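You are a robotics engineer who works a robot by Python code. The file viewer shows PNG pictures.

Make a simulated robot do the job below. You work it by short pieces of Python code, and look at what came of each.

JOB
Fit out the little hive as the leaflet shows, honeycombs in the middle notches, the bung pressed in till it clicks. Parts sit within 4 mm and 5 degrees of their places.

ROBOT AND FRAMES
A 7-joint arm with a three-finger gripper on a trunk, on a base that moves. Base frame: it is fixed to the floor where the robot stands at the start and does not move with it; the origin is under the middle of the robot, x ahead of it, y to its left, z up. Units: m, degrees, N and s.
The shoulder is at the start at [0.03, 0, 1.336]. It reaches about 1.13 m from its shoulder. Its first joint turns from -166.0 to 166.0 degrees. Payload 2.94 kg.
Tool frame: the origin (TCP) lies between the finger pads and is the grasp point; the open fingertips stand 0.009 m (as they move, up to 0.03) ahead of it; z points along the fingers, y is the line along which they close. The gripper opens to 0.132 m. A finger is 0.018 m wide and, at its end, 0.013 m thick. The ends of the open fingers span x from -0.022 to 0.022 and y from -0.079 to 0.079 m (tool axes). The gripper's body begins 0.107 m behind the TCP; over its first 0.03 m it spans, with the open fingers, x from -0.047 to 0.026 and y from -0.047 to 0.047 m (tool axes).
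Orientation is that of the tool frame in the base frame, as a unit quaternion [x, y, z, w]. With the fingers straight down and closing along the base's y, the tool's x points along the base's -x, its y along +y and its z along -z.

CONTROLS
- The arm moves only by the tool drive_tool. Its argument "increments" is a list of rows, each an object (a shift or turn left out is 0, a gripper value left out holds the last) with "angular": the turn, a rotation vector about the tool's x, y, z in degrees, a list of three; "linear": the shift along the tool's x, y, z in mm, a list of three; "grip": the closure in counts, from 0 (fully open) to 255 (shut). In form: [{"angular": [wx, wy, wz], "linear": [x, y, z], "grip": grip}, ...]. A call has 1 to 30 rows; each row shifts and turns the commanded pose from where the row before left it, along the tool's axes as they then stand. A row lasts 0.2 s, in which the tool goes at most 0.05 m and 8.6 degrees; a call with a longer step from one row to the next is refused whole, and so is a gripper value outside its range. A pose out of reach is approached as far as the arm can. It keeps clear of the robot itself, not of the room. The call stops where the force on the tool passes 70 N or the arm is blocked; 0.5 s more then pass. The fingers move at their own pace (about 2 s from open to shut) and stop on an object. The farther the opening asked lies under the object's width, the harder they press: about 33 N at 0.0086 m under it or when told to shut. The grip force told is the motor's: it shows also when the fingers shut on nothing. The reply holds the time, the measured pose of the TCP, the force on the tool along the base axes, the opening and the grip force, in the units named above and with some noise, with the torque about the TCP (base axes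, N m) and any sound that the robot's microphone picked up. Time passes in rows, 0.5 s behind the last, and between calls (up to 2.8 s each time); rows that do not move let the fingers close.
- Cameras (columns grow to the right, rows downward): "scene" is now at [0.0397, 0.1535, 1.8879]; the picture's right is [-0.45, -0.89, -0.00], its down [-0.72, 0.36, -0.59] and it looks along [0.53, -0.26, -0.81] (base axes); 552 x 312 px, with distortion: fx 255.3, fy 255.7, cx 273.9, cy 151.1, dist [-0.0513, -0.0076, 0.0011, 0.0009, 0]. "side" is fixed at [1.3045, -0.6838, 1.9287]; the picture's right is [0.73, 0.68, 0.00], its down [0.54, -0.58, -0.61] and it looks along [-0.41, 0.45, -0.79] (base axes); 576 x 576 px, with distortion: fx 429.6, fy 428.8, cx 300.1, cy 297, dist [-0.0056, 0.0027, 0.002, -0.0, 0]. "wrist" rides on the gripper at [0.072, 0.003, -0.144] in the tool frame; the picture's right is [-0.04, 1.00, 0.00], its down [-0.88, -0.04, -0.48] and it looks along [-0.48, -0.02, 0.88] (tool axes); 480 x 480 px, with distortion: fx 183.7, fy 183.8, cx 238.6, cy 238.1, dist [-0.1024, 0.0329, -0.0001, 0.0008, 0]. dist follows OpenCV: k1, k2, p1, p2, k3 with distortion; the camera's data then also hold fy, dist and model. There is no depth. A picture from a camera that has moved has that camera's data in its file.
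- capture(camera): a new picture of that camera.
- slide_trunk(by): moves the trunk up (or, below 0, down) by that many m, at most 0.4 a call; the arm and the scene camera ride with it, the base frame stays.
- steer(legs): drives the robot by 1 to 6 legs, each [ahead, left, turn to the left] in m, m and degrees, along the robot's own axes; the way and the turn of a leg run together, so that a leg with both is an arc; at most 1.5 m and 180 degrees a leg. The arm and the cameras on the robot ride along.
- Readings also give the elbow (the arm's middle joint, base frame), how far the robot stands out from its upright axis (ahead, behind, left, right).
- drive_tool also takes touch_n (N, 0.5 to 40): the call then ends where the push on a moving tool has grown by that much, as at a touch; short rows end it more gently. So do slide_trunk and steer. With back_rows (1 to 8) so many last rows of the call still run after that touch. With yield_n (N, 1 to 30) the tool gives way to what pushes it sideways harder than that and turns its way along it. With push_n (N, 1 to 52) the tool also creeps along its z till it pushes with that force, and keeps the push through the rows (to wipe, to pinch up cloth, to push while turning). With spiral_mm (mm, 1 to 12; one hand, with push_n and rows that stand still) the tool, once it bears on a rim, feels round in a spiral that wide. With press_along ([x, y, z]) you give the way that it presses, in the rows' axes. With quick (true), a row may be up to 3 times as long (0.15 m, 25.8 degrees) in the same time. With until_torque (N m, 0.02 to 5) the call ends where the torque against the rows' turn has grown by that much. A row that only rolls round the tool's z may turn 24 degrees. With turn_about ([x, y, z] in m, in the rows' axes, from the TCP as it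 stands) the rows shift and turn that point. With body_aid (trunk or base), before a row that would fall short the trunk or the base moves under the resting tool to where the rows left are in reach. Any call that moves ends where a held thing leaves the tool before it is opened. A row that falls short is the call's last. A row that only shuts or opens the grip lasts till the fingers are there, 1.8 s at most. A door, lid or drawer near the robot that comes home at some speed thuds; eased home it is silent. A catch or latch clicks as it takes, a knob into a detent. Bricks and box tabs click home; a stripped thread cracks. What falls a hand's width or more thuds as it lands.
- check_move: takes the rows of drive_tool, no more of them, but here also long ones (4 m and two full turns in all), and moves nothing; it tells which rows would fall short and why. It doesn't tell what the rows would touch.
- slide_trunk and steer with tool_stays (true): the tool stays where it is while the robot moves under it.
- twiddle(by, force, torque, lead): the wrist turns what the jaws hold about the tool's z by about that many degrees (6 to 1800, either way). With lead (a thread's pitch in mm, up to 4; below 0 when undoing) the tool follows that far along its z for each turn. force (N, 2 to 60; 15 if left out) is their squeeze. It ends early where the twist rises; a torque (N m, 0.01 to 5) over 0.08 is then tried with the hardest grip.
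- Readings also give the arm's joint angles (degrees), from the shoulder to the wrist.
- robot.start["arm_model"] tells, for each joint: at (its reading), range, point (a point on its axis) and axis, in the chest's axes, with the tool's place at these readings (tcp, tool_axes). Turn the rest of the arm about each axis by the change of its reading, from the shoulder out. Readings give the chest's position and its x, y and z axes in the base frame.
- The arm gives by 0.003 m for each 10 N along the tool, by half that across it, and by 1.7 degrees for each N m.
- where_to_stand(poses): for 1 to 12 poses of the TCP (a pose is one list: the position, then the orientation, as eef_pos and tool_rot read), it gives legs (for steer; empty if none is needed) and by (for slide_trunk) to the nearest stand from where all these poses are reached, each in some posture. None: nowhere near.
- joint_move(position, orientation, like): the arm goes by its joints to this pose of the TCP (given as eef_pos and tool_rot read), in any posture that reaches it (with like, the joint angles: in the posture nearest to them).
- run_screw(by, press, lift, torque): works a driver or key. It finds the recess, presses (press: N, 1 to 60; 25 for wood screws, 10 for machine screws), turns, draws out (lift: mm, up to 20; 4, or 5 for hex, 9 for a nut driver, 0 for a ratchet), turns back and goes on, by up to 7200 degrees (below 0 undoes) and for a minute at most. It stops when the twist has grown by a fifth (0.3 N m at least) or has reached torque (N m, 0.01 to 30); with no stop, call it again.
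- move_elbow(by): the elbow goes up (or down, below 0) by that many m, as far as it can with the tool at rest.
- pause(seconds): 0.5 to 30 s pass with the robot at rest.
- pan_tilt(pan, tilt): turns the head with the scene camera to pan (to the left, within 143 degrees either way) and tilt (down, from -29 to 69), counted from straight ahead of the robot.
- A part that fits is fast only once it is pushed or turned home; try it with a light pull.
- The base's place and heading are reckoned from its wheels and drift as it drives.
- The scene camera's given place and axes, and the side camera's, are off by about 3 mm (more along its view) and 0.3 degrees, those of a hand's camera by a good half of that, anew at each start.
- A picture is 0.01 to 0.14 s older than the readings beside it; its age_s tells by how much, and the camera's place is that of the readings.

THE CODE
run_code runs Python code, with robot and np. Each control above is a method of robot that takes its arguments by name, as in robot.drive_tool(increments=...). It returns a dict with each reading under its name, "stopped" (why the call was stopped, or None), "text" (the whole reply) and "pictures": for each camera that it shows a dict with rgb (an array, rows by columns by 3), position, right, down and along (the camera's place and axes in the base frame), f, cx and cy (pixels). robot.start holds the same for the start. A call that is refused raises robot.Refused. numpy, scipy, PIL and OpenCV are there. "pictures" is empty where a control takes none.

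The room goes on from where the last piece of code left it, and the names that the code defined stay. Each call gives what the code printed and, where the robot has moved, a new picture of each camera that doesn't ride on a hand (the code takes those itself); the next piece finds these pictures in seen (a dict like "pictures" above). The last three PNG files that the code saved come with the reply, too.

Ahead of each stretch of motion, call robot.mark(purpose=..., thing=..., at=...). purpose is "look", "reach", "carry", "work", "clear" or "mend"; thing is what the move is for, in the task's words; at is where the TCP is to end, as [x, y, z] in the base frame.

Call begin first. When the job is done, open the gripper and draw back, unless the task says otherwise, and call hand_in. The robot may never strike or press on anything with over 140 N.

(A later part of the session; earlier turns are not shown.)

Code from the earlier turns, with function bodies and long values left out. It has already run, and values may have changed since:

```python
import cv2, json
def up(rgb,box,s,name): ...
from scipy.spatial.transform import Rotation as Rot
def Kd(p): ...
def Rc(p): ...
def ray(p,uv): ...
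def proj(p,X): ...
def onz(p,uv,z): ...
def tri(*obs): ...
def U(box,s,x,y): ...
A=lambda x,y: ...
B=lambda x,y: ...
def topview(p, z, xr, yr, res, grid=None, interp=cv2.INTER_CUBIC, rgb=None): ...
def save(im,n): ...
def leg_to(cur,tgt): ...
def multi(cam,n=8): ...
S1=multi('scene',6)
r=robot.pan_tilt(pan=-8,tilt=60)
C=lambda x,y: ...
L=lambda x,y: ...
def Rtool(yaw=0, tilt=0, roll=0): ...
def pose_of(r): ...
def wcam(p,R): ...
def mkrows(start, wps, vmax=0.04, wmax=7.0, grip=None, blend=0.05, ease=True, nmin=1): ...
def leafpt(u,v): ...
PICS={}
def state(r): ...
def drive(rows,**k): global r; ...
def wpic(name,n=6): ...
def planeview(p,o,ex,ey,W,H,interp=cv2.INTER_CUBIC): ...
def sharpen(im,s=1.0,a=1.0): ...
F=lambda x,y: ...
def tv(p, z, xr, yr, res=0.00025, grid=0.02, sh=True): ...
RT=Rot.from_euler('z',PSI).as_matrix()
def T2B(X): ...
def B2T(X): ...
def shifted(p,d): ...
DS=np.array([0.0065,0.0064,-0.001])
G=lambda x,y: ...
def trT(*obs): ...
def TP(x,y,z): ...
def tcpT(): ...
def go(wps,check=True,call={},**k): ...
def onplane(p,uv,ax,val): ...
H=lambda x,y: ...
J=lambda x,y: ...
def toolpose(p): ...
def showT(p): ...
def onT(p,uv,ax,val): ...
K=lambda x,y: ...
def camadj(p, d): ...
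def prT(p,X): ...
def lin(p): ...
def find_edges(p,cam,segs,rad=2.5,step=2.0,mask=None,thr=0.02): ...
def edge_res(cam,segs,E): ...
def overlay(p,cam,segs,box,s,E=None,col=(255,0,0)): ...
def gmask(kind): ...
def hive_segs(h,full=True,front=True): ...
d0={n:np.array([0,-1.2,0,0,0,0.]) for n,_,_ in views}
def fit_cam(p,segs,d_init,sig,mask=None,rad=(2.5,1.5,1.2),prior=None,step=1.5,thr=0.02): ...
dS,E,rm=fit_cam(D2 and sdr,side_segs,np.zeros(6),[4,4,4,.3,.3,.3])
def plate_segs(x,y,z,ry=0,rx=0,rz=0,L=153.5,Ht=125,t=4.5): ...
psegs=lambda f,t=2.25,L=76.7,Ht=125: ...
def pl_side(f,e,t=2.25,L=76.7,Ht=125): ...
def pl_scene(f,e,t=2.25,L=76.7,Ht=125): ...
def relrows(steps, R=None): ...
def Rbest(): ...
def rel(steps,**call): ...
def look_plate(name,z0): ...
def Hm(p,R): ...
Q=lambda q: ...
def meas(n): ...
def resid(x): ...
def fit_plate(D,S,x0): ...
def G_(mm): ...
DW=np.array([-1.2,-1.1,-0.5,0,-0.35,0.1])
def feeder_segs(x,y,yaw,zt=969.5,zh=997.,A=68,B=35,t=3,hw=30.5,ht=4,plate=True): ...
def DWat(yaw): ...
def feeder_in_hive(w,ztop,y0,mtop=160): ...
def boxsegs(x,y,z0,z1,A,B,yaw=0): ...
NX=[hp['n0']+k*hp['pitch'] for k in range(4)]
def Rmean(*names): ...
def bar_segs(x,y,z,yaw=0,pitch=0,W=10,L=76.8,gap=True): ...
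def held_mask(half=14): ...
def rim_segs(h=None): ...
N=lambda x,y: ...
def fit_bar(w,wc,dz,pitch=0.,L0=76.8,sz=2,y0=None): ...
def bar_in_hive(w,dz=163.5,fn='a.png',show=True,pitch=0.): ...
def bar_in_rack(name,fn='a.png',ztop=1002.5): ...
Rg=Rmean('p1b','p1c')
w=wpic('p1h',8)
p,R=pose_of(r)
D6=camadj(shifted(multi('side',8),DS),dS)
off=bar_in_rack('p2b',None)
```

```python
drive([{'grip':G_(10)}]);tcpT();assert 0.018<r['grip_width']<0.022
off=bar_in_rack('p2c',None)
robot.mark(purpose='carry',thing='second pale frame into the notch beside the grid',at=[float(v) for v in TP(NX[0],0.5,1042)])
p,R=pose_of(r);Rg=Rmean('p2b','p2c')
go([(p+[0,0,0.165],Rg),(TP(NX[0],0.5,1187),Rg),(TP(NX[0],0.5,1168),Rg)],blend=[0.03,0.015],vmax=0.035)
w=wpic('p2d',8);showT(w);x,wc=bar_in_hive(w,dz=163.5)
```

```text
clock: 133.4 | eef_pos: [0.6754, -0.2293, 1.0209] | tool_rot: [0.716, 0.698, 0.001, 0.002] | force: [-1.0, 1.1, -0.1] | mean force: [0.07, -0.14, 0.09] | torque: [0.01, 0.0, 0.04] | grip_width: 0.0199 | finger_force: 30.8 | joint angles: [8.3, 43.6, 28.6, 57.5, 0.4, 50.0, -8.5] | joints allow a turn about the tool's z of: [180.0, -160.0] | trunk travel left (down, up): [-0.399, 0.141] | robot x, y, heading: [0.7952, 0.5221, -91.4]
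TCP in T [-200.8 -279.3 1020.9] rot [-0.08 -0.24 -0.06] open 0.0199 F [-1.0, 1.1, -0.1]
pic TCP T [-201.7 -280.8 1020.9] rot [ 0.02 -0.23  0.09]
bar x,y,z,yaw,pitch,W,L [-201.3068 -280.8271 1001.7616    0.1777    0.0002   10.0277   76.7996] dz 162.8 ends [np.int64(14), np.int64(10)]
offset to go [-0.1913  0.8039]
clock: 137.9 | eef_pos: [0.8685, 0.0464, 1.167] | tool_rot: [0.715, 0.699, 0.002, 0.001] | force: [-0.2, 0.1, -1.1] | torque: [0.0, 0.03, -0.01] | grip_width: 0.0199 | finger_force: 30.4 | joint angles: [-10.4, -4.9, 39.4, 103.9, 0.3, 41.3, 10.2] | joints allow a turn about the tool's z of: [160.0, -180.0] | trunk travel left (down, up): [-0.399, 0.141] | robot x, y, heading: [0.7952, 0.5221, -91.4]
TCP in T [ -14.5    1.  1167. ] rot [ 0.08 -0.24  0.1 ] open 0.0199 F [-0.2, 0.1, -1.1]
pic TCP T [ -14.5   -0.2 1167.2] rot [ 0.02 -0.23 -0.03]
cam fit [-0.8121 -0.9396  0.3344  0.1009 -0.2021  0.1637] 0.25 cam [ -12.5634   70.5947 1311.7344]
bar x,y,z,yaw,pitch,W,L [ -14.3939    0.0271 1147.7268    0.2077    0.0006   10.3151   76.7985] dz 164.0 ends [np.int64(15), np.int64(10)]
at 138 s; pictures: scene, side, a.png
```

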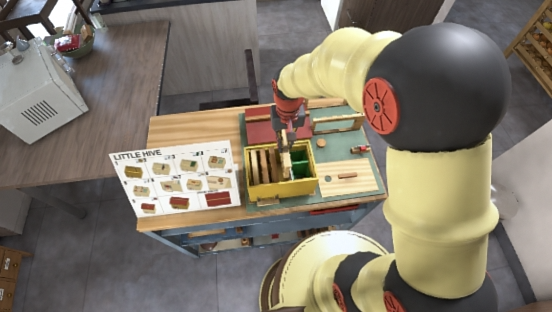

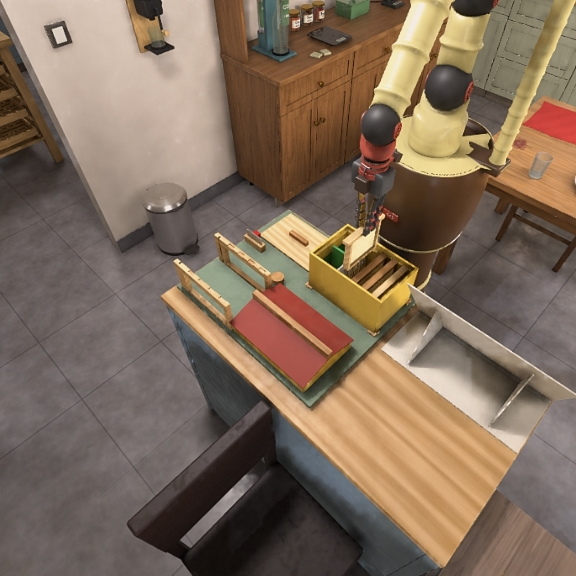

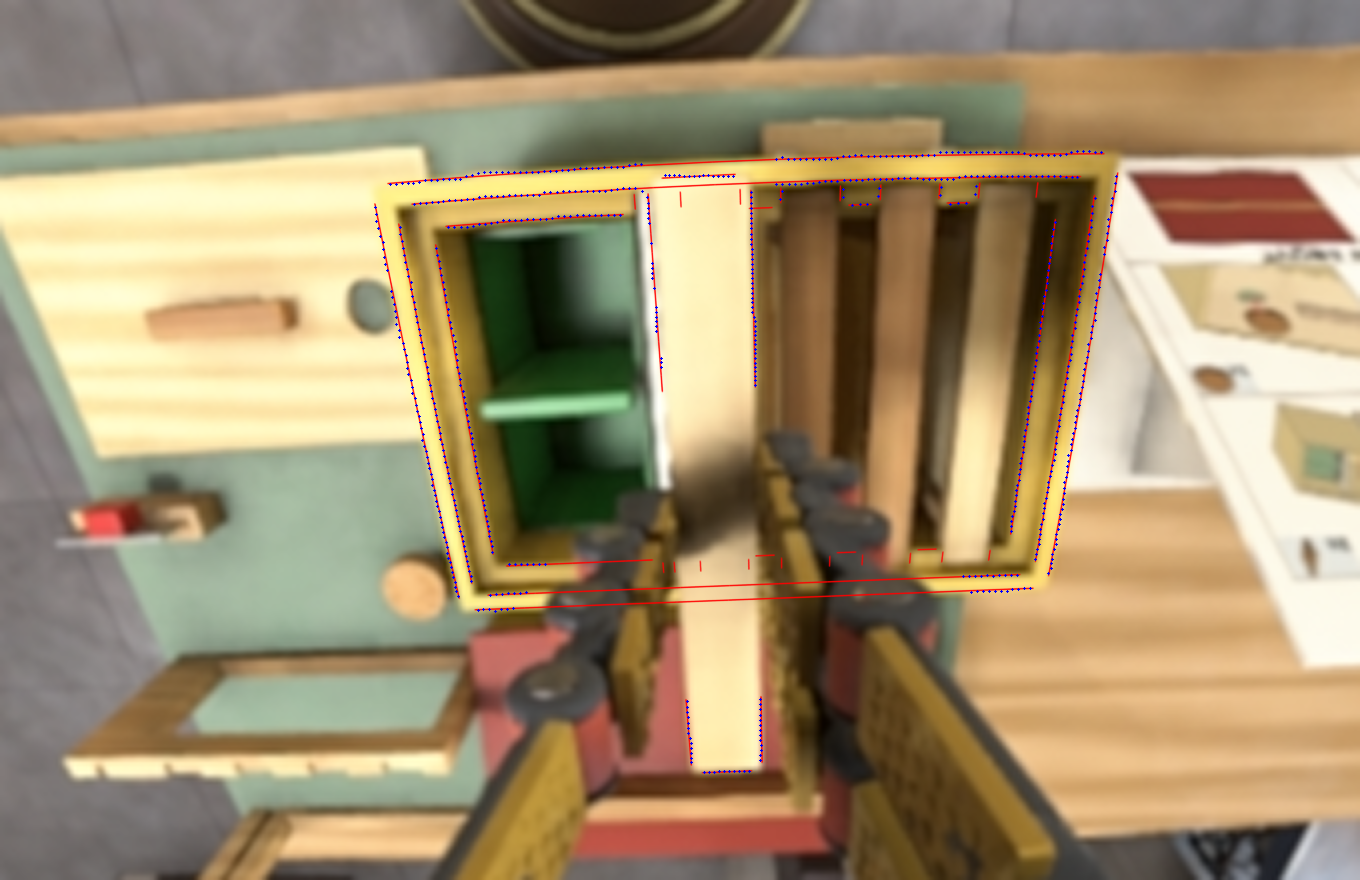

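```python
rel([([0.9,0,-6],[0,0,-0.1],1),([0.6,0,-14],None,1),([0,0,-66],None,3),([0,0,-13],None,1),([0,0,-5],None,1)])
w=wpic('p2e',8);showT(w);x,wc=bar_in_hive(w,dz=163.5)
```

```text
clock: 140.2 | eef_pos: [0.8706, 0.0464, 1.0612] | tool_rot: [0.716, 0.698, 0.001, 0.002] | force: [0.8, 0.3, -0.3] | torque: [-0.01, -0.02, 0.04] | grip_width: 0.0199 | finger_force: 30.2 | joint angles: [-10.6, 3.3, 45.9, 101.7, 0.4, 28.8, 10.4] | joints allow a turn about the tool's z of: [160.0, -180.0] | trunk travel left (down, up): [-0.399, 0.141] | robot x, y, heading: [0.7952, 0.5221, -91.4]
TCP in T [ -12.4    1.1 1061.2] rot [-0.08 -0.24 -0.06] open 0.0199 F [0.8, 0.3, -0.3]
pic TCP T [ -12.8    1.3 1062.5] rot [-0.01 -0.23 -0.1 ]
cam fit [-0.6747 -1.1441 -1.1503 -0.0846 -0.016   0.219 ] 0.25 cam [ -10.5631   71.9362 1205.4497]
bar x,y,z,yaw,pitch,W,L [ -12.7135    1.0853 1042.2313    0.0757    0.0003   10.1499   76.7999] dz 163.2 ends [np.int64(15), np.int64(10)]
at 140 s; pictures: scene, side, a.png
```

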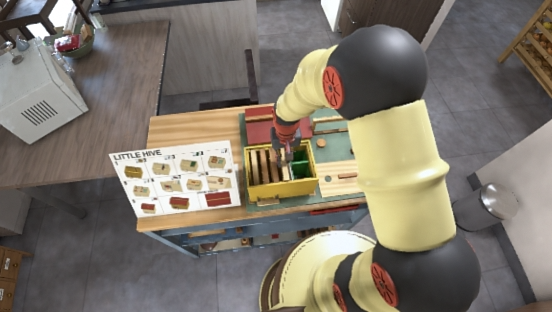

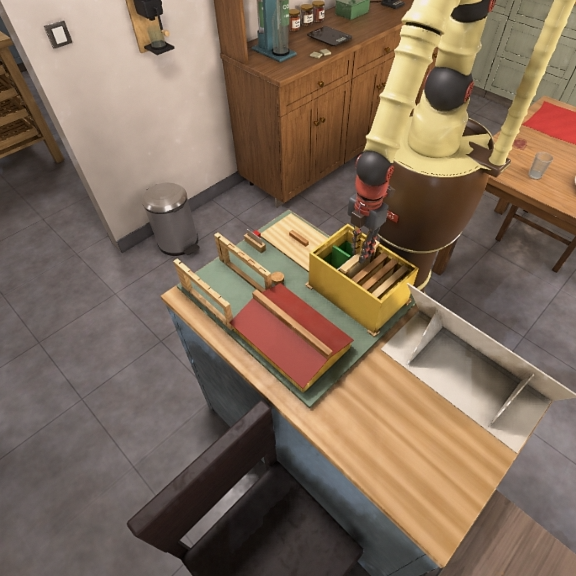

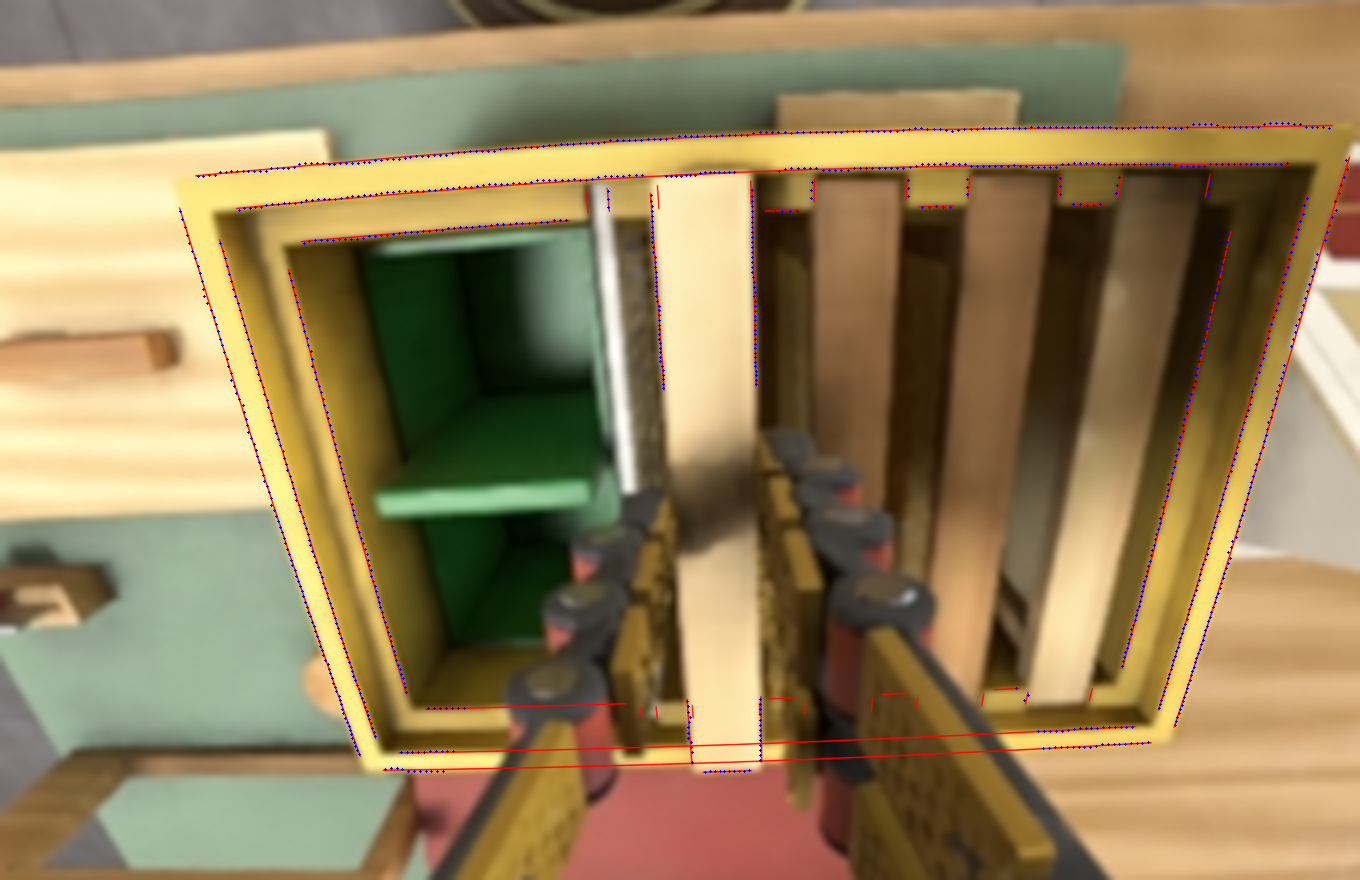

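```python
rel([([0.2,-0.7,-1.5],None,1),([0,0,-9],None,3),([0,0,-21],None,14)],touch_n=3)
w=wpic('p2f',8);showT(w);x,wc=bar_in_hive(w,dz=163.5,show=False)
save(tv(wc,1.0148,(-0.11,0.09),(-0.1,0.1),0.00017),'b.png')
```

```text
clock: 144.2 | eef_pos: [0.8706, 0.0455, 1.036] | tool_rot: [0.716, 0.698, 0.001, 0.002] | force: [-0.2, 0.4, -0.6] | torque: [0.02, 0.04, -0.02] | grip_width: 0.0199 | finger_force: 30.0 | joint angles: [-10.7, 5.9, 47.4, 100.4, 0.4, 26.0, 10.4] | joints allow a turn about the tool's z of: [160.0, -180.0] | trunk travel left (down, up): [-0.399, 0.141] | robot x, y, heading: [0.7952, 0.5221, -91.4] | stopped in row 17: the force on the tool changed by as much as was asked; the commanded pose now lies on the row's line, as far along as the tool got
TCP in T [ -12.4    0.2 1036. ] rot [-0.08 -0.24 -0.06] open 0.0199 F [-0.2, 0.4, -0.6]
pic TCP T [ -12.5    0.9 1036.1] rot [-0.08 -0.26 -0.07]
cam fit [-0.1879 -1.4481 -1.4695  0.0214 -0.0283  0.2117] 0.25 cam [  -9.8691   71.3371 1178.7305]
bar x,y,z,yaw,pitch,W,L [ -11.9433    0.298  1014.9771    0.0973   -0.       10.1258   76.7992] dz 163.8 ends [np.int64(14), np.int64(10)]
at 144 s; pictures: scene, side, b.png
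```

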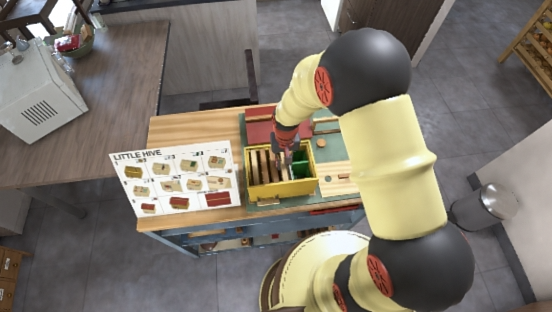

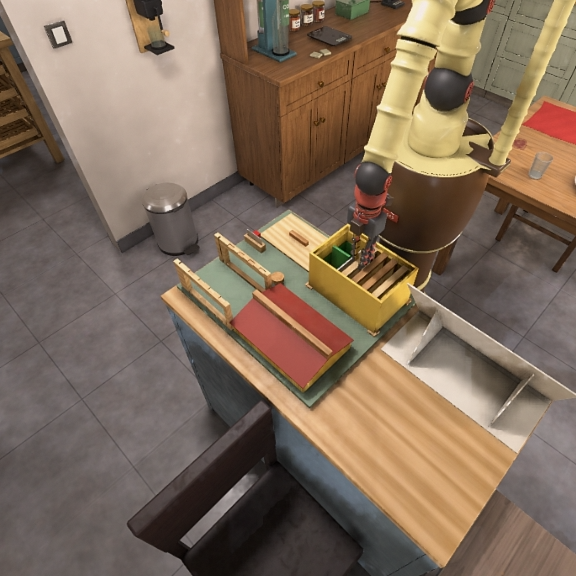

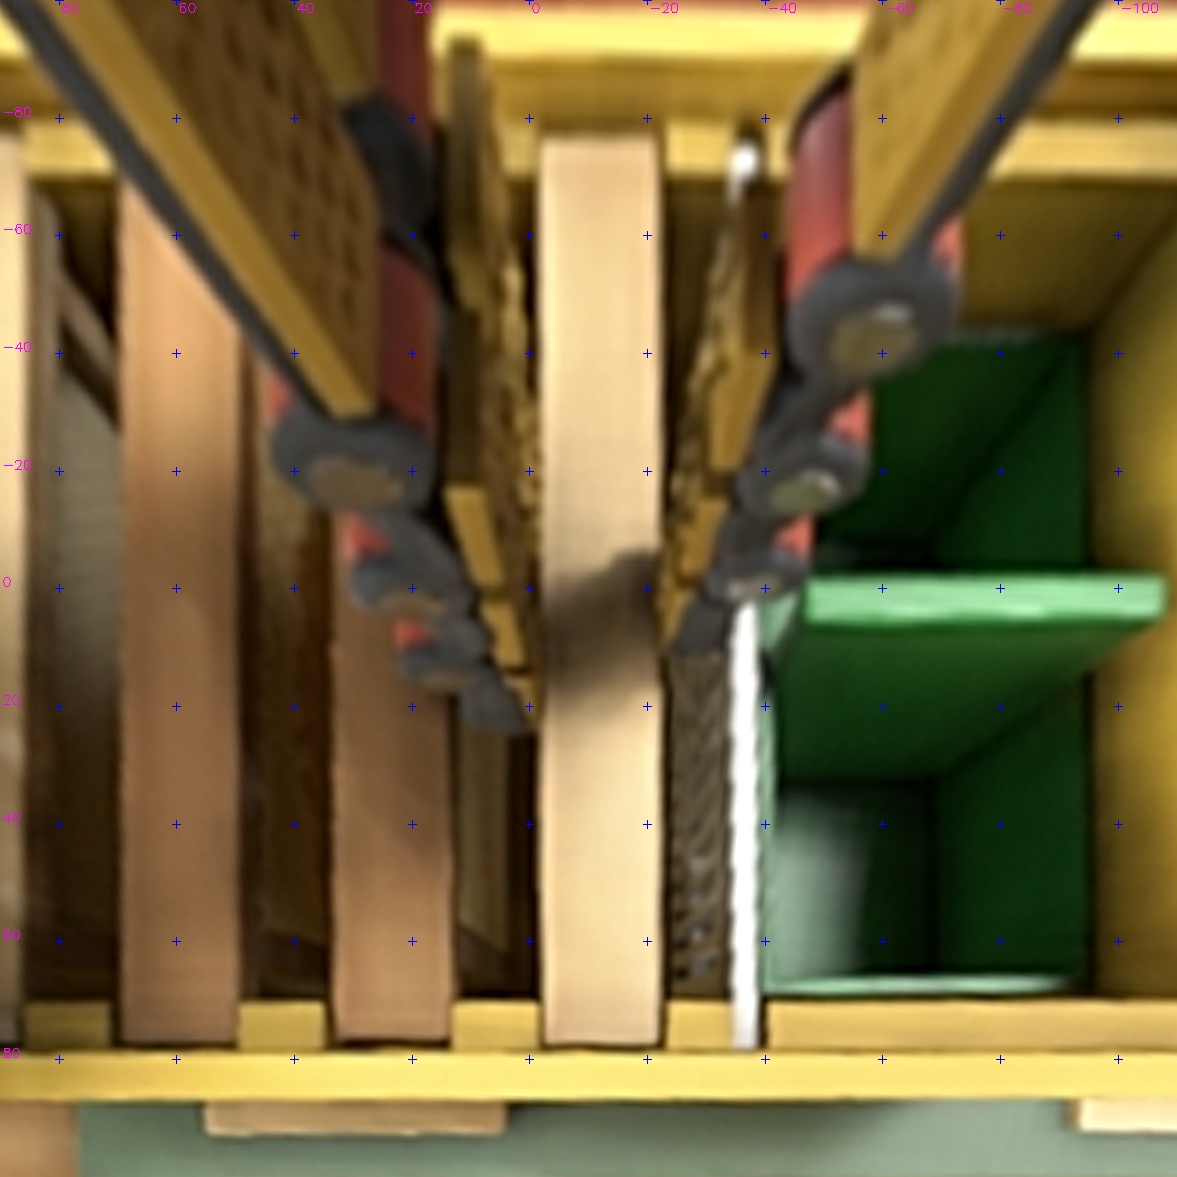

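```python
def crop_at(p,X,half,s):
    u=prT(p,X);x0=int(round(u[0]))-half[0];y0=int(round(u[1]))-half[1]
    x0=max(x0,0);y0=max(y0,0)
    return (x0,y0,x0+2*half[0],y0+2*half[1])
tiles=[]
GV={}
for n in('feed1','feed2','grid1','hive1','hive2','p2d'):
    p=camadj(PICS[n],DW);GV[n]=p
    b_=crop_at(p,[-379,-80,915],(40,26),7)
    im=cv2.resize(sharpen(p['rgb'])[b_[1]:b_[3],b_[0]:b_[2]],(640,416),interpolation=cv2.INTER_CUBIC);cv2.putText(im,n+str(b_[:2]),(5,15),0,0.5,(255,0,255),1);tiles.append(im)
save(np.vstack([np.hstack(tiles[i:i+2]) for i in(0,2,4)]),'a.png')
D7=camadj(shifted(multi('side',16),DS),dS);S7=multi('scene',16)
t=[]
for p,X,h in((D7,[-379,-80,915],(20,16)),(S7,[-379,-80,915],(20,16)),(S7,[62,90,900],(20,16)),(S1,[62,90,900],(20,16))):
    b_=crop_at(p,X,h,1);im=cv2.resize(sharpen(p['rgb'])[b_[1]:b_[3],b_[0]:b_[2]],(640,512),interpolation=cv2.INTER_CUBIC);cv2.putText(im,str(b_[:2]),(5,15),0,0.5,(255,0,255),1);t.append(im)
save(np.vstack([np.hstack(t[:2]),np.hstack(t[2:])]),'b.png')
up(sharpen(PICS['hive1']['rgb']),(236,64,316,104),16,'c.png')
```

```text
at 144 s; pictures: a.png, b.png, c.png
```

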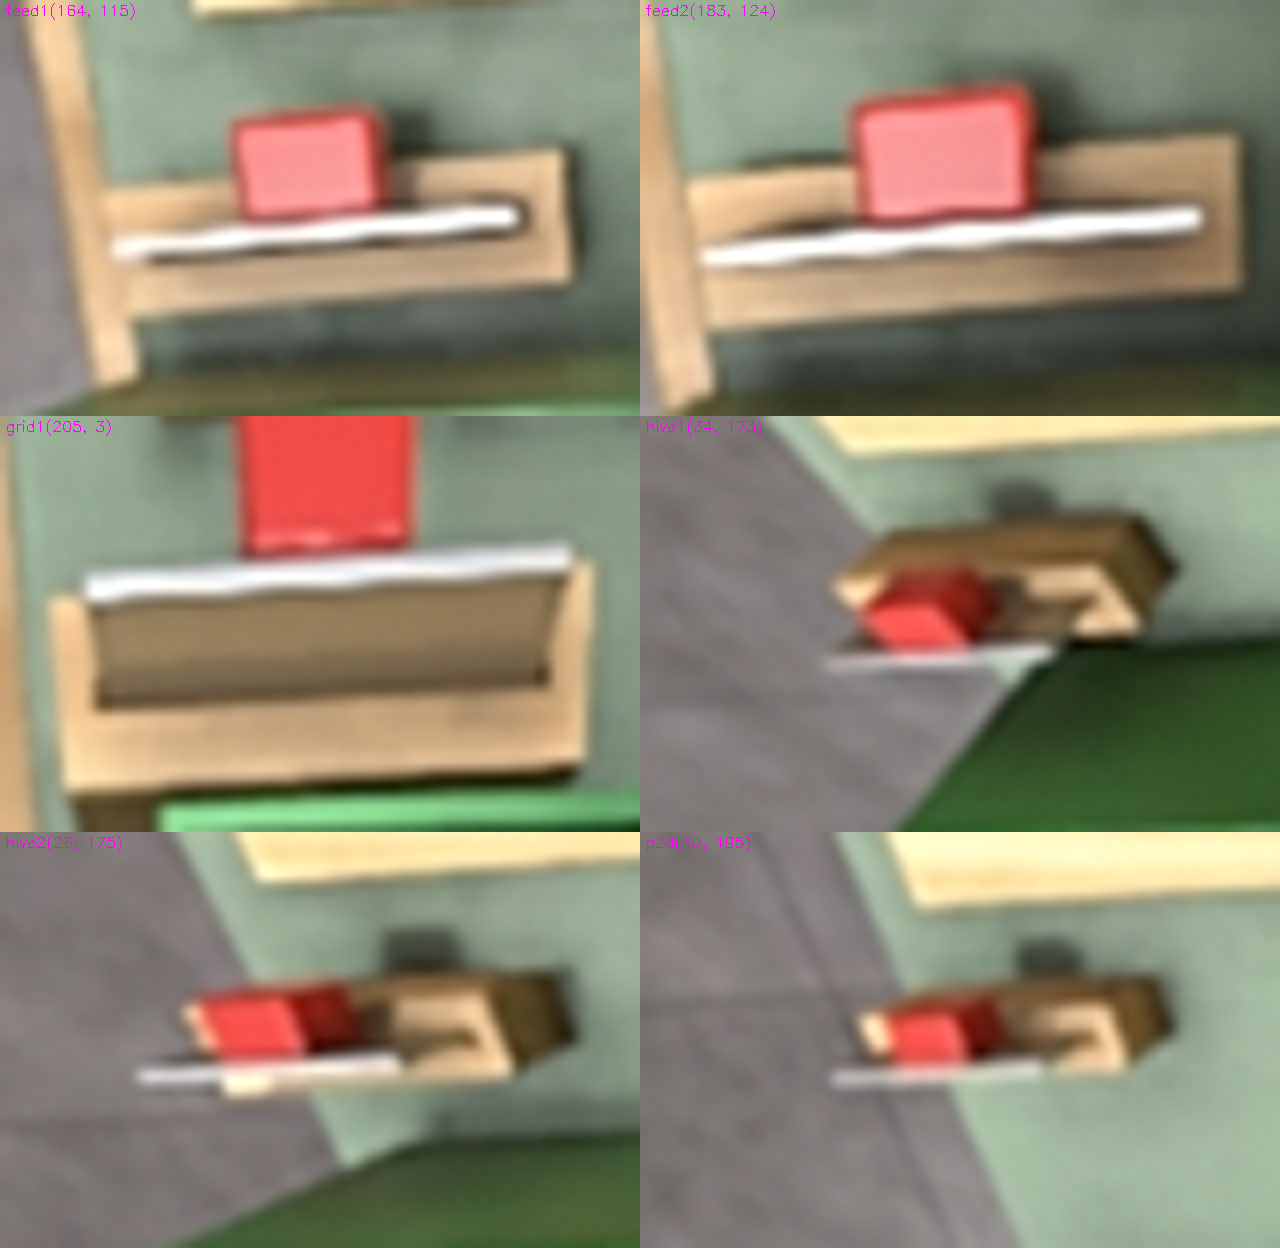

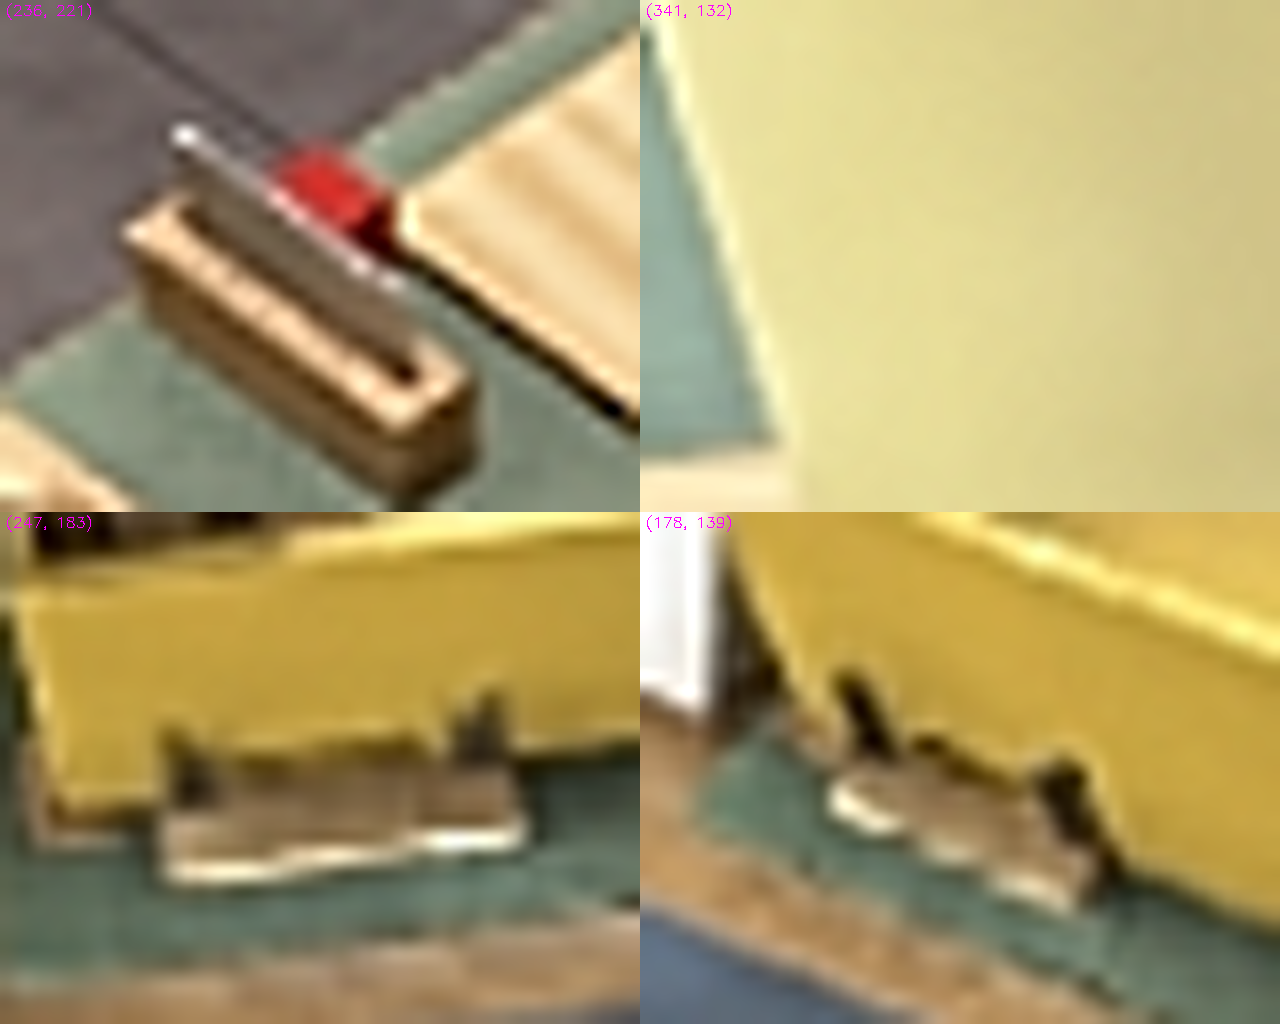

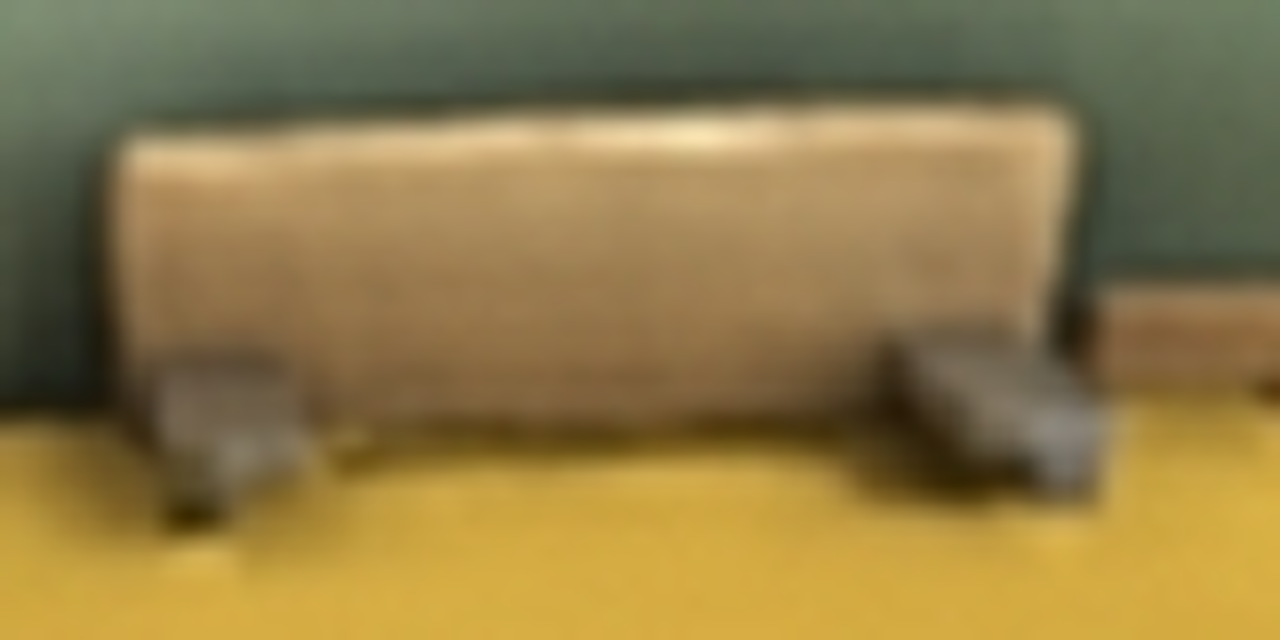

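```python
org={'feed1':((164,115),0,0),'feed2':((183,124),640,0),'grid1':((205,3),0,416),'hive1':((34,173),640,416),'hive2':((26,175),0,832),'p2d':((50,195),640,832)}
for n in GV: print(n,crop_at(GV[n],[-379,-80,915],(40,26),7)[:2],end=' ')
print()
def ob(n,x,y):
    o=crop_at(GV[n],[-379,-80,915],(40,26),7)[:2];_,dx,dy=org[n];return (GV[n],U(o,8,x-dx,y-dy))
so=crop_at(D7,[-379,-80,915],(20,16),1)[:2]
os_=lambda x,y:(D7,U(so,16,x,y))
for n,obs in [('plate top +x',[ob('feed1',520,214),ob('feed2',1202,217),ob('grid1',571,558),ob('hive1',1055,652),ob('hive2',400,1063),ob('p2d',1045,1068)]),
 ('plate top -x',[ob('feed1',110,249),ob('feed2',702,258),ob('grid1',86,589),ob('hive1',826,664),ob('hive2',136,1077),ob('p2d',831,1079)]),
 ('knob front top -x',[ob('feed1',229,120),ob('feed2',851,101),ob('hive1',862,610),ob('hive2',197,1000),ob('p2d',884,1014)]),
 ('knob front top +x',[ob('feed1',372,107),ob('feed2',1028,84),ob('hive1',945,606),ob('hive2',283,995),ob('p2d',958,1010)]),
 ('holder top front +x',[ob('feed1',560,149),ob('feed2',1240,133),ob('grid1',596,562) and ob('hive1',1103,565),ob('hive2',483,992),ob('p2d',1110,1004),os_(472,372)]),
 ('holder top back +x',[ob('feed1',570,282),ob('feed2',1242,288),ob('grid1',585,760),ob('hive2',514,1073),ob('p2d',1130,1068),os_(397,432)]),
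 ('holder bottom front +x',[ob('hive1',1138,514),ob('hive2',555,972),ob('p2d',1160,977),os_(478,455)])]:
    print(n,*trT(*obs))
for n,xy in(('hive1',(978,568)),('hive2',(345,985)),('p2d',(992,1000))): p,uv=ob(n,*xy);print('knob bottom front',onT(p,uv,0,-367.5))
h1c=camadj(PICS['hive1'],d0['hive1']);M=lambda x,y:U((236,64),16,x,y)
print('guide top at wall',onT(h1c,M(165,525),1,85.7),onT(h1c,M(225,520),1,85.7),onT(h1c,M(1030,495),1,85.7),onT(h1c,M(1095,495),1,85.7))
for z in(888,):print('guide foot',[onT(h1c,M(*u),2,z) for u in[(150,362),(295,355),(885,340),(1030,335)]],'board',[onT(h1c,M(*u),2,z) for u in[(115,165),(1075,130),(600,425)]])
```

```text
feed1 (164, 115) feed2 (183, 124) grid1 (205, 3) hive1 (34, 173) hive2 (26, 175) p2d (50, 195) 
plate top +x [-344.2  -82.2  930. ] [0.61, 0.33, 1.54, 0.76, 1.06, 0.4]
plate top -x [-414.3  -82.   930.4] [0.9, 0.42, 1.08, 0.99, 1.39, 0.37]
knob front top -x [-391.5  -64.5  927.2] [0.37, 0.76, 0.44, 1.31, 0.67]
knob front top +x [-367.2  -64.5  927.8] [0.38, 0.97, 0.91, 1.76, 0.76]
holder top front +x [-337.6  -72.6  904.2] [0.37, 1.4, 1.07, 0.92, 0.82, 1.15]
holder top back +x [-337.1  -94.5  906.3] [0.58, 0.57, 1.87, 0.66, 0.67, 0.89]
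holder bottom front +x [-339.8  -73.8  877. ] [0.74, 0.39, 1.35, 1.03]
knob bottom front [-367.5  -65.6  908.7]
knob bottom front [-367.5  -66.6  914. ]
knob bottom front [-367.5  -66.8  911.5]
guide top at wall [ 18.6  85.7 920.1] [ 24.1  85.7 919.2] [ 98.9  85.7 918.9] [104.8  85.7 919.3]
guide foot [array([ 18.6,  92.9, 888. ]), array([ 32.9,  93. , 888. ]), array([ 90.9,  92.6, 888. ]), array([105.2,  92.8, 888. ])] board [array([ 15.5, 108.5, 888. ]), array([106.3, 108.4, 888. ]), array([ 63.4,  86.3, 888. ])]
at 144 s; pictures: none, as the robot has not moved
```

```python
def chk(wps,shift=(0,0,0),start=None):
    p,R=start or pose_of(r);rows=[]
    for q,Rq in wps:
        q=np.array(q)-RT@np.array(shift)/1000
        rows.append({'linear':[float(v) for v in R.T@(q-p)*1000],'angular':[float(v) for v in np.degrees(Rot.from_matrix(R.T@Rq).as_rotvec())]});p,R=q,Rq
    return robot.check_move(increments=rows)['text']
def gtcp(cx,cy,cz,th):
    t=np.array([0,-np.sin(np.radians(th)),-np.cos(np.radians(th))]);return np.array([cx,cy,cz])-28.5*t
for th in(66,):
  a1=gtcp(-379,-74,920.5,th);a2=gtcp(62,95.5,912,th);Rq=Rtool(0,th)
  for sh in[(0,0,0),(0,80,0),(-40,100,0),(0,120,0),(0,160,0)]:
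    wps=[(TP(-12,0,1100)+RT@np.array(sh)/1000,Rtool(0)),(TP(*(a1+[0,40,60])),Rq),(TP(*a1),Rq),(TP(*(a1+[0,0,50])),Rq),(TP(-200,150,985),Rq),(TP(*(a2+[0,20,50])),Rq),(TP(*(a2+[0,0,45])),Rq),(TP(*a2),Rq),(TP(*(a2+[0,30,13])),Rq)]
    print(th,sh,chk(wps,sh))
for sh in[(-40,100,0),(0,120,0),(0,160,0)]:
    print('roof',sh,chk([(TP(-12,0,1150),Rtool(0)),(TP(-35,-260,1050),Rtool(90)),(TP(-35,-260,975),Rtool(90)),(TP(-35,-260,1160),Rtool(90))],sh))
```

```text
66 (0, 0, 0) would fall short: row 5, 6, 7, 8, 9 (row 5: the arm would meet the robot's body; short by 0.087 m and 0.0 degrees; the last pose is in reach with the trunk moved by -0.2 m; with body_aid the robot looks for a place from which the rows are in reach)
66 (0, 80, 0) would fall short: row 5, 6, 7, 8, 9 (row 5: the arm would meet the robot's body; short by 0.027 m and 0.0 degrees; another posture of the arm reaches the last pose; with body_aid the robot looks for a place from which the rows are in reach)
66 (-40, 100, 0) would fall short: row 5, 6, 7, 8, 9 (row 5: the arm would meet the robot's body; short by 0.028 m and 0.0 degrees; another posture of the arm reaches the last pose; with body_aid the robot looks for a place from which the rows are in reach)
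66 (0, 120, 0) would fall short: row 6, 7, 8, 9 (row 6: the arm would meet the robot's body; short by 0.239 m and 0.0 degrees; another posture of the arm reaches the last pose; with body_aid the robot looks for a place from which the rows are in reach)
66 (0, 160, 0) every row is in reach
roof (-40, 100, 0) every row is in reach
roof (0, 120, 0) every row is in reach
roof (0, 160, 0) would fall short: row 3, 4 (row 3: the arm is stretched; short by 0.038 m and 0.0 degrees; the last pose is in reach with the trunk moved by 0.05 m; with body_aid the robot looks for a place from which the rows are in reach)
at 144 s; pictures: scene, side
```

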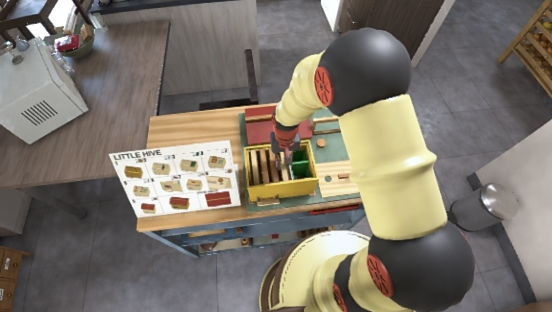

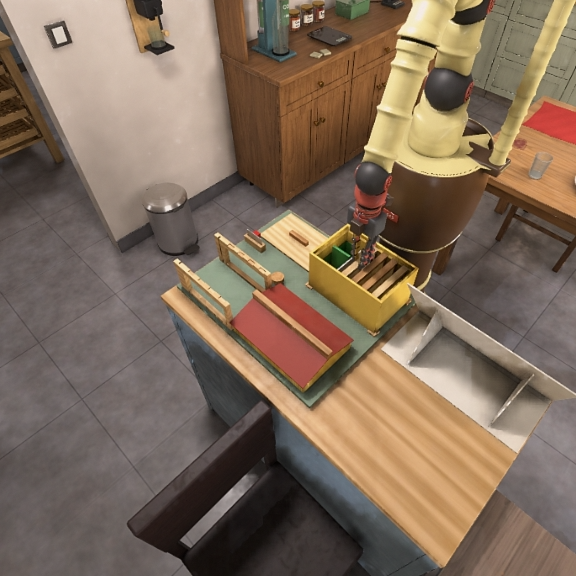

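```python
robot.mark(purpose='clear',thing='second pale frame',at=[float(v) for v in TP(-12,0,1090)])
drive([{'grip':210}]);tcpT()
rows=relrows([([0,0,6],None,1),([0,0,14],None,1),([0,0,20],None,1,G_(40)),([0,0,14],None,1)],Rbest())
rows[2].pop('grip');rows[3]['grip']=G_(40)
drive(rows);tcpT()
w=wpic('allframes',8)
d,E,rm=fit_cam(w,rim_segs(),[-1,-1,-0.3,0,-0.3,0.12],[1.5,1.5,1,.1,.1,.15],mask=held_mask(0));wc=camadj(w,d);print(d,rm)
save(tv(wc,1.0148,(-0.15,0.15),(-0.1,0.1),0.0002),'a.png')
```

```text
clock: 145.2 | eef_pos: [0.8703, 0.0456, 1.0357] | tool_rot: [0.715, 0.699, 0.0, 0.001] | force: [-0.1, 0.1, 0.0] | mean force: [-0.06, 0.11, -0.04] | torque: [-0.01, 0.01, 0.01] | grip_width: 0.0227 | finger_force: 0.0 | joint angles: [-10.7, 6.0, 47.4, 100.3, 0.4, 26.1, 10.4] | joints allow a turn about the tool's z of: [160.0, -180.0] | trunk travel left (down, up): [-0.399, 0.141] | robot x, y, heading: [0.7952, 0.5221, -91.4]
TCP in T [ -12.7    0.3 1035.7] rot [-0.08 -0.08  0.1 ] open 0.0227 F [-0.1, 0.1, 0.0]
clock: 146.5 | eef_pos: [0.8703, 0.0449, 1.0908] | tool_rot: [0.715, 0.699, 0.0, 0.001] | force: [0.1, -0.6, 0.1] | torque: [0.01, 0.02, 0.0] | grip_width: 0.0402 | finger_force: 0.1 | joint angles: [-10.6, 1.1, 44.0, 102.5, 0.2, 32.1, 10.5] | joints allow a turn about the tool's z of: [160.0, -180.0] | trunk travel left (down, up): [-0.399, 0.141] | robot x, y, heading: [0.7952, 0.5221, -91.4]
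TCP in T [ -12.7   -0.4 1090.8] rot [-0.08 -0.08  0.1 ] open 0.0402 F [0.1, -0.6, 0.1]
[-1.2804 -1.9962 -0.6532  0.0404 -0.1297  0.0848] 0.24285041973354052
at 147 s; pictures: scene, side, a.png
```

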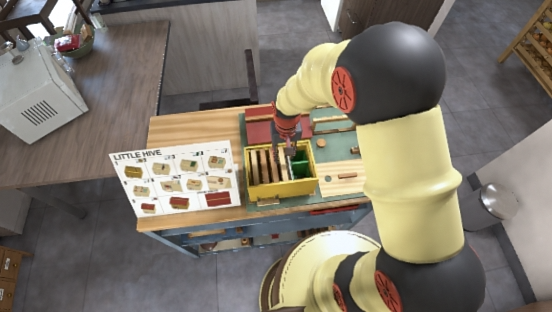

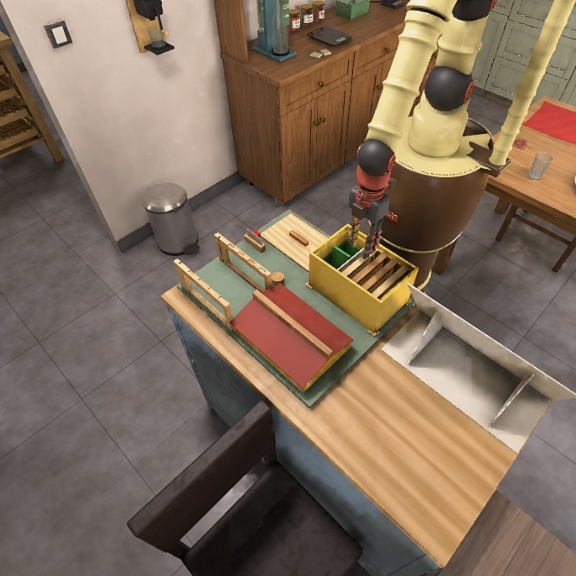

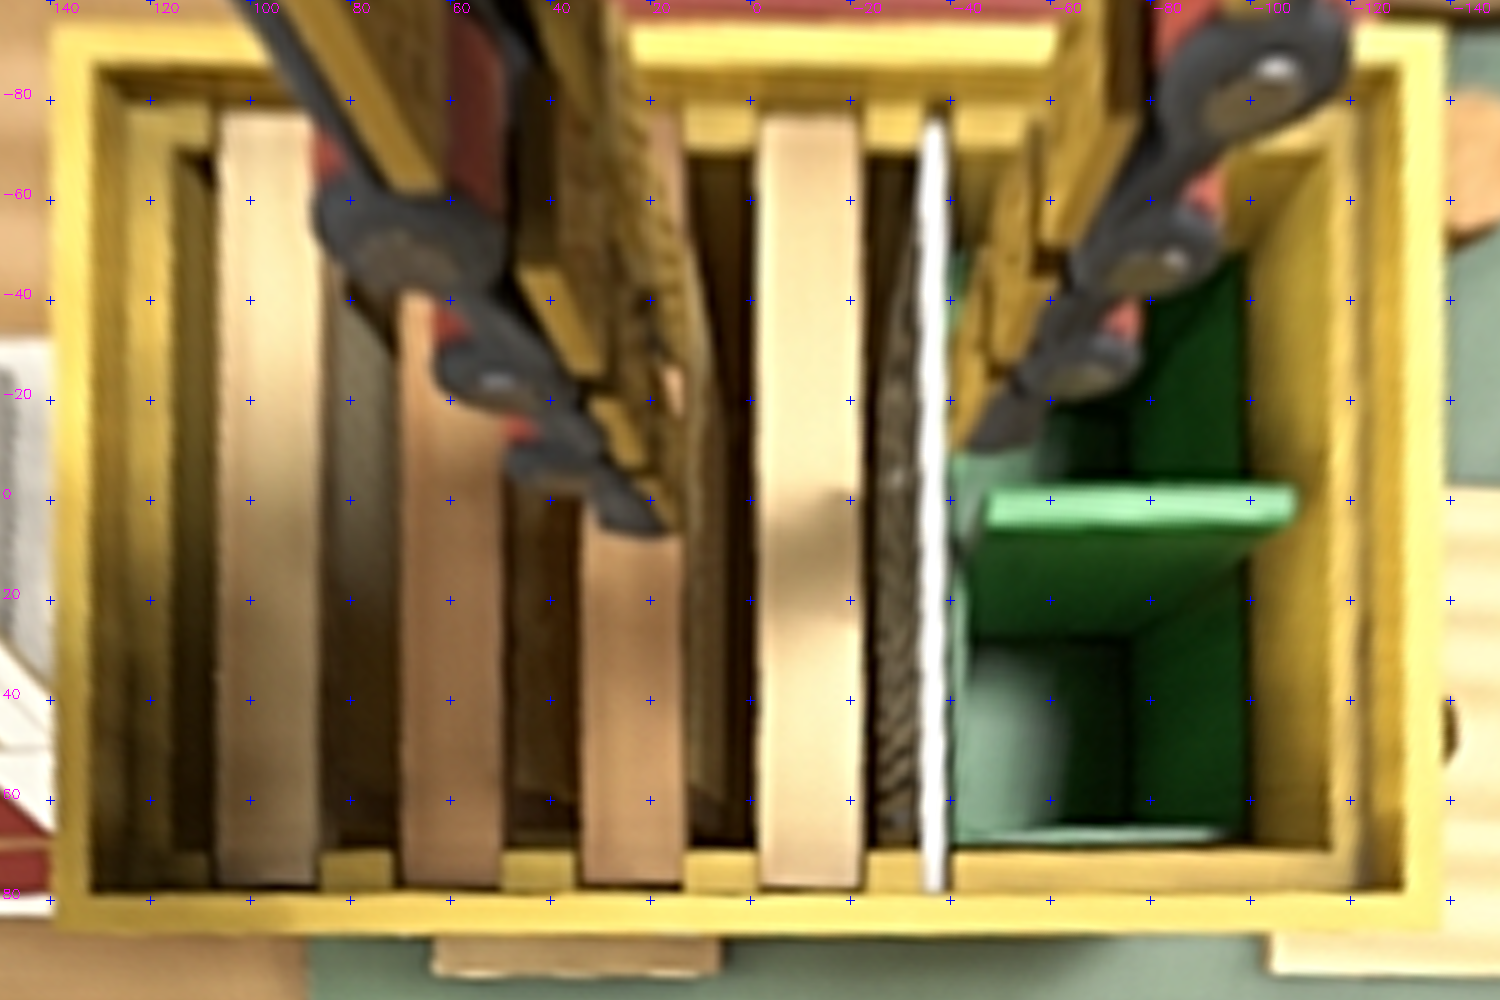

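```python
robot.mark(purpose='reach',thing='entrance guard',at=[float(v) for v in TP(*gtcp(-379,-74,920.5,66))])
r=robot.steer(legs=[[-0.17,0,0]]);print(r['text']);tcpT()
w=wpic('back1',8);showT(w)
up(sharpen(w['rgb']),(0,100,480,340),3,'a.png')
```

```text
clock: 148.1
eef_pos: [0.8733, 0.2149, 1.0896]
tool_rot: [0.716, 0.699, 0.002, 0.0]
force: [-1.2, -0.3, -0.3]
torque: [0.03, -0.01, 0.02]
grip_width: 0.0402
finger_force: 0.0
joint angles: [-10.6, 1.5, 44.0, 102.2, 0.2, 32.2, 10.4]
elbow: [0.8325, 0.475, 1.6862]
trunk travel left (down, up): [-0.399, 0.141]
robot x, y, heading: [0.8026, 0.6938, -91.6]
stands out: [0.539, 0.298, 0.276, 0.27]
chest position: [0.8022, 0.6895, 1.3349]
chest axes: [[-0.0224, -0.9997, -0.0059], [0.9997, -0.0224, -0.0016], [0.0014, -0.0059, 1.0]]
head pan, tilt: [-8.1, 59.9]
TCP in T [ -13.8  169.6 1089.6] rot [ 0.16 -0.16  0.02] open 0.0402 F [-1.2, -0.3, -0.3]
pic TCP T [ -13.9  170.1 1087.8] rot [ 0.21 -0.02  0.08]
at 148 s; pictures: scene, side, a.png
```

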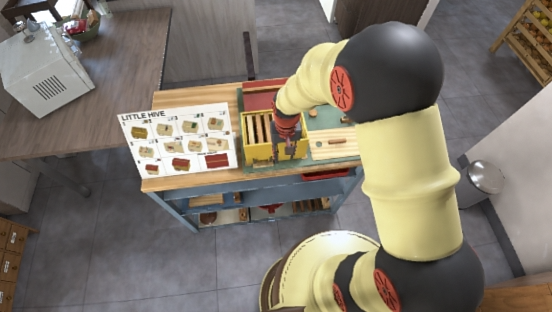

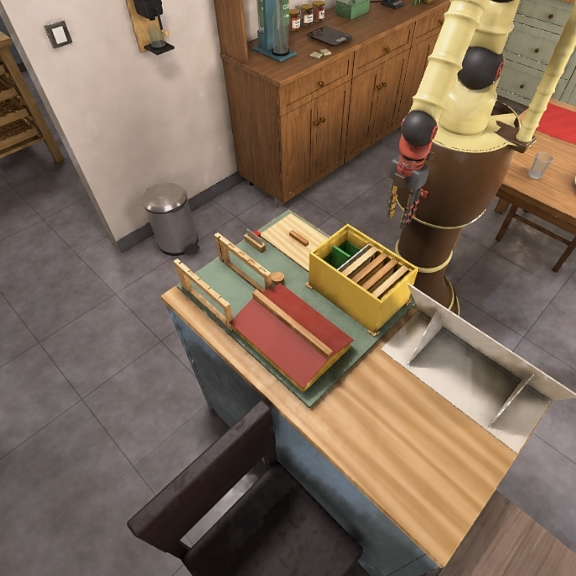

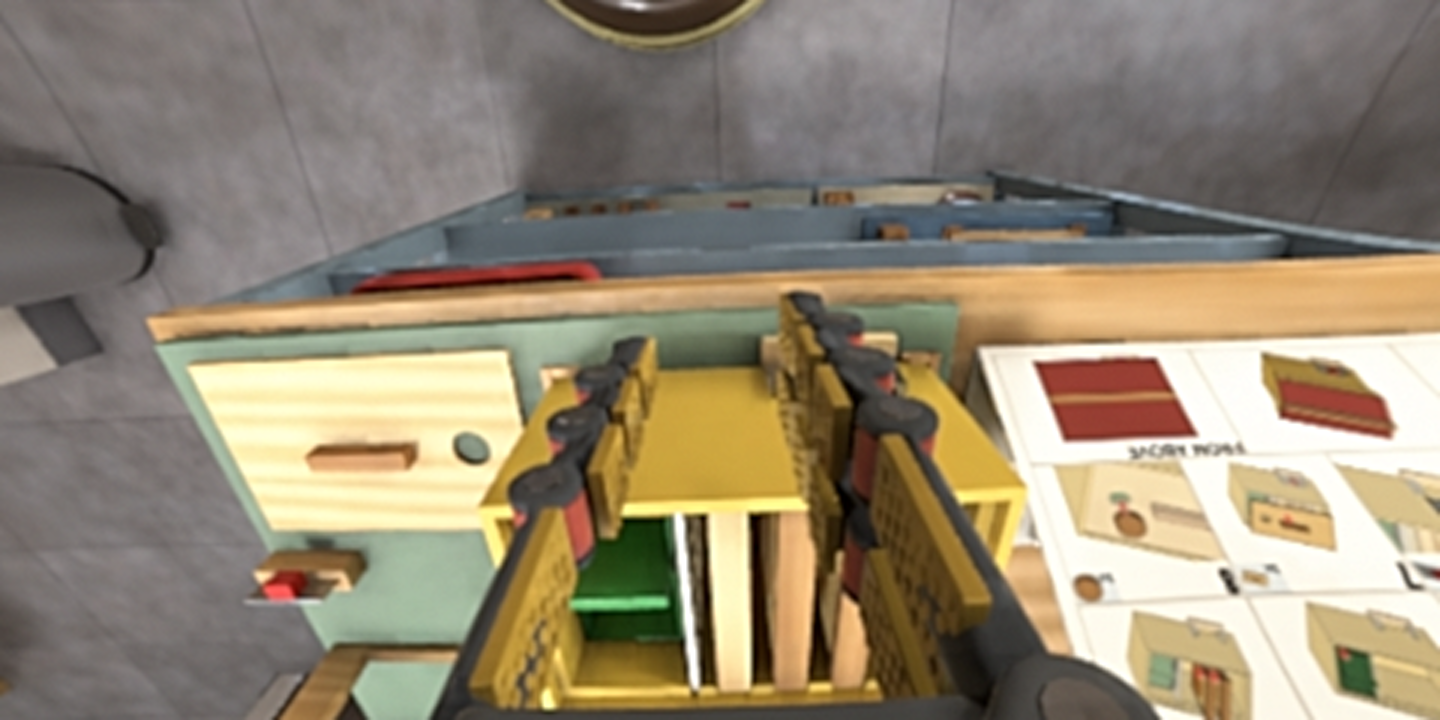

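```python
CV={n:camadj(PICS[n],DW) for n in('hive1','hive2','feed1','p2d','grid5')}
save(np.vstack([tv(CV['p2d'],0.883,(-0.43,-0.12),(-0.07,0.12),0.0003),tv(CV['feed1'],0.883,(-0.43,-0.12),(-0.07,0.12),0.0003)]),'a.png')
save(np.vstack([tv(camadj(PICS['back1'],DW),0.883,(-0.43,-0.12),(-0.07,0.12),0.0003),tv(D7,0.883,(-0.43,-0.12),(-0.07,0.12),0.0003)]),'b.png')
```

```text
at 148 s; pictures: a.png, b.png
```

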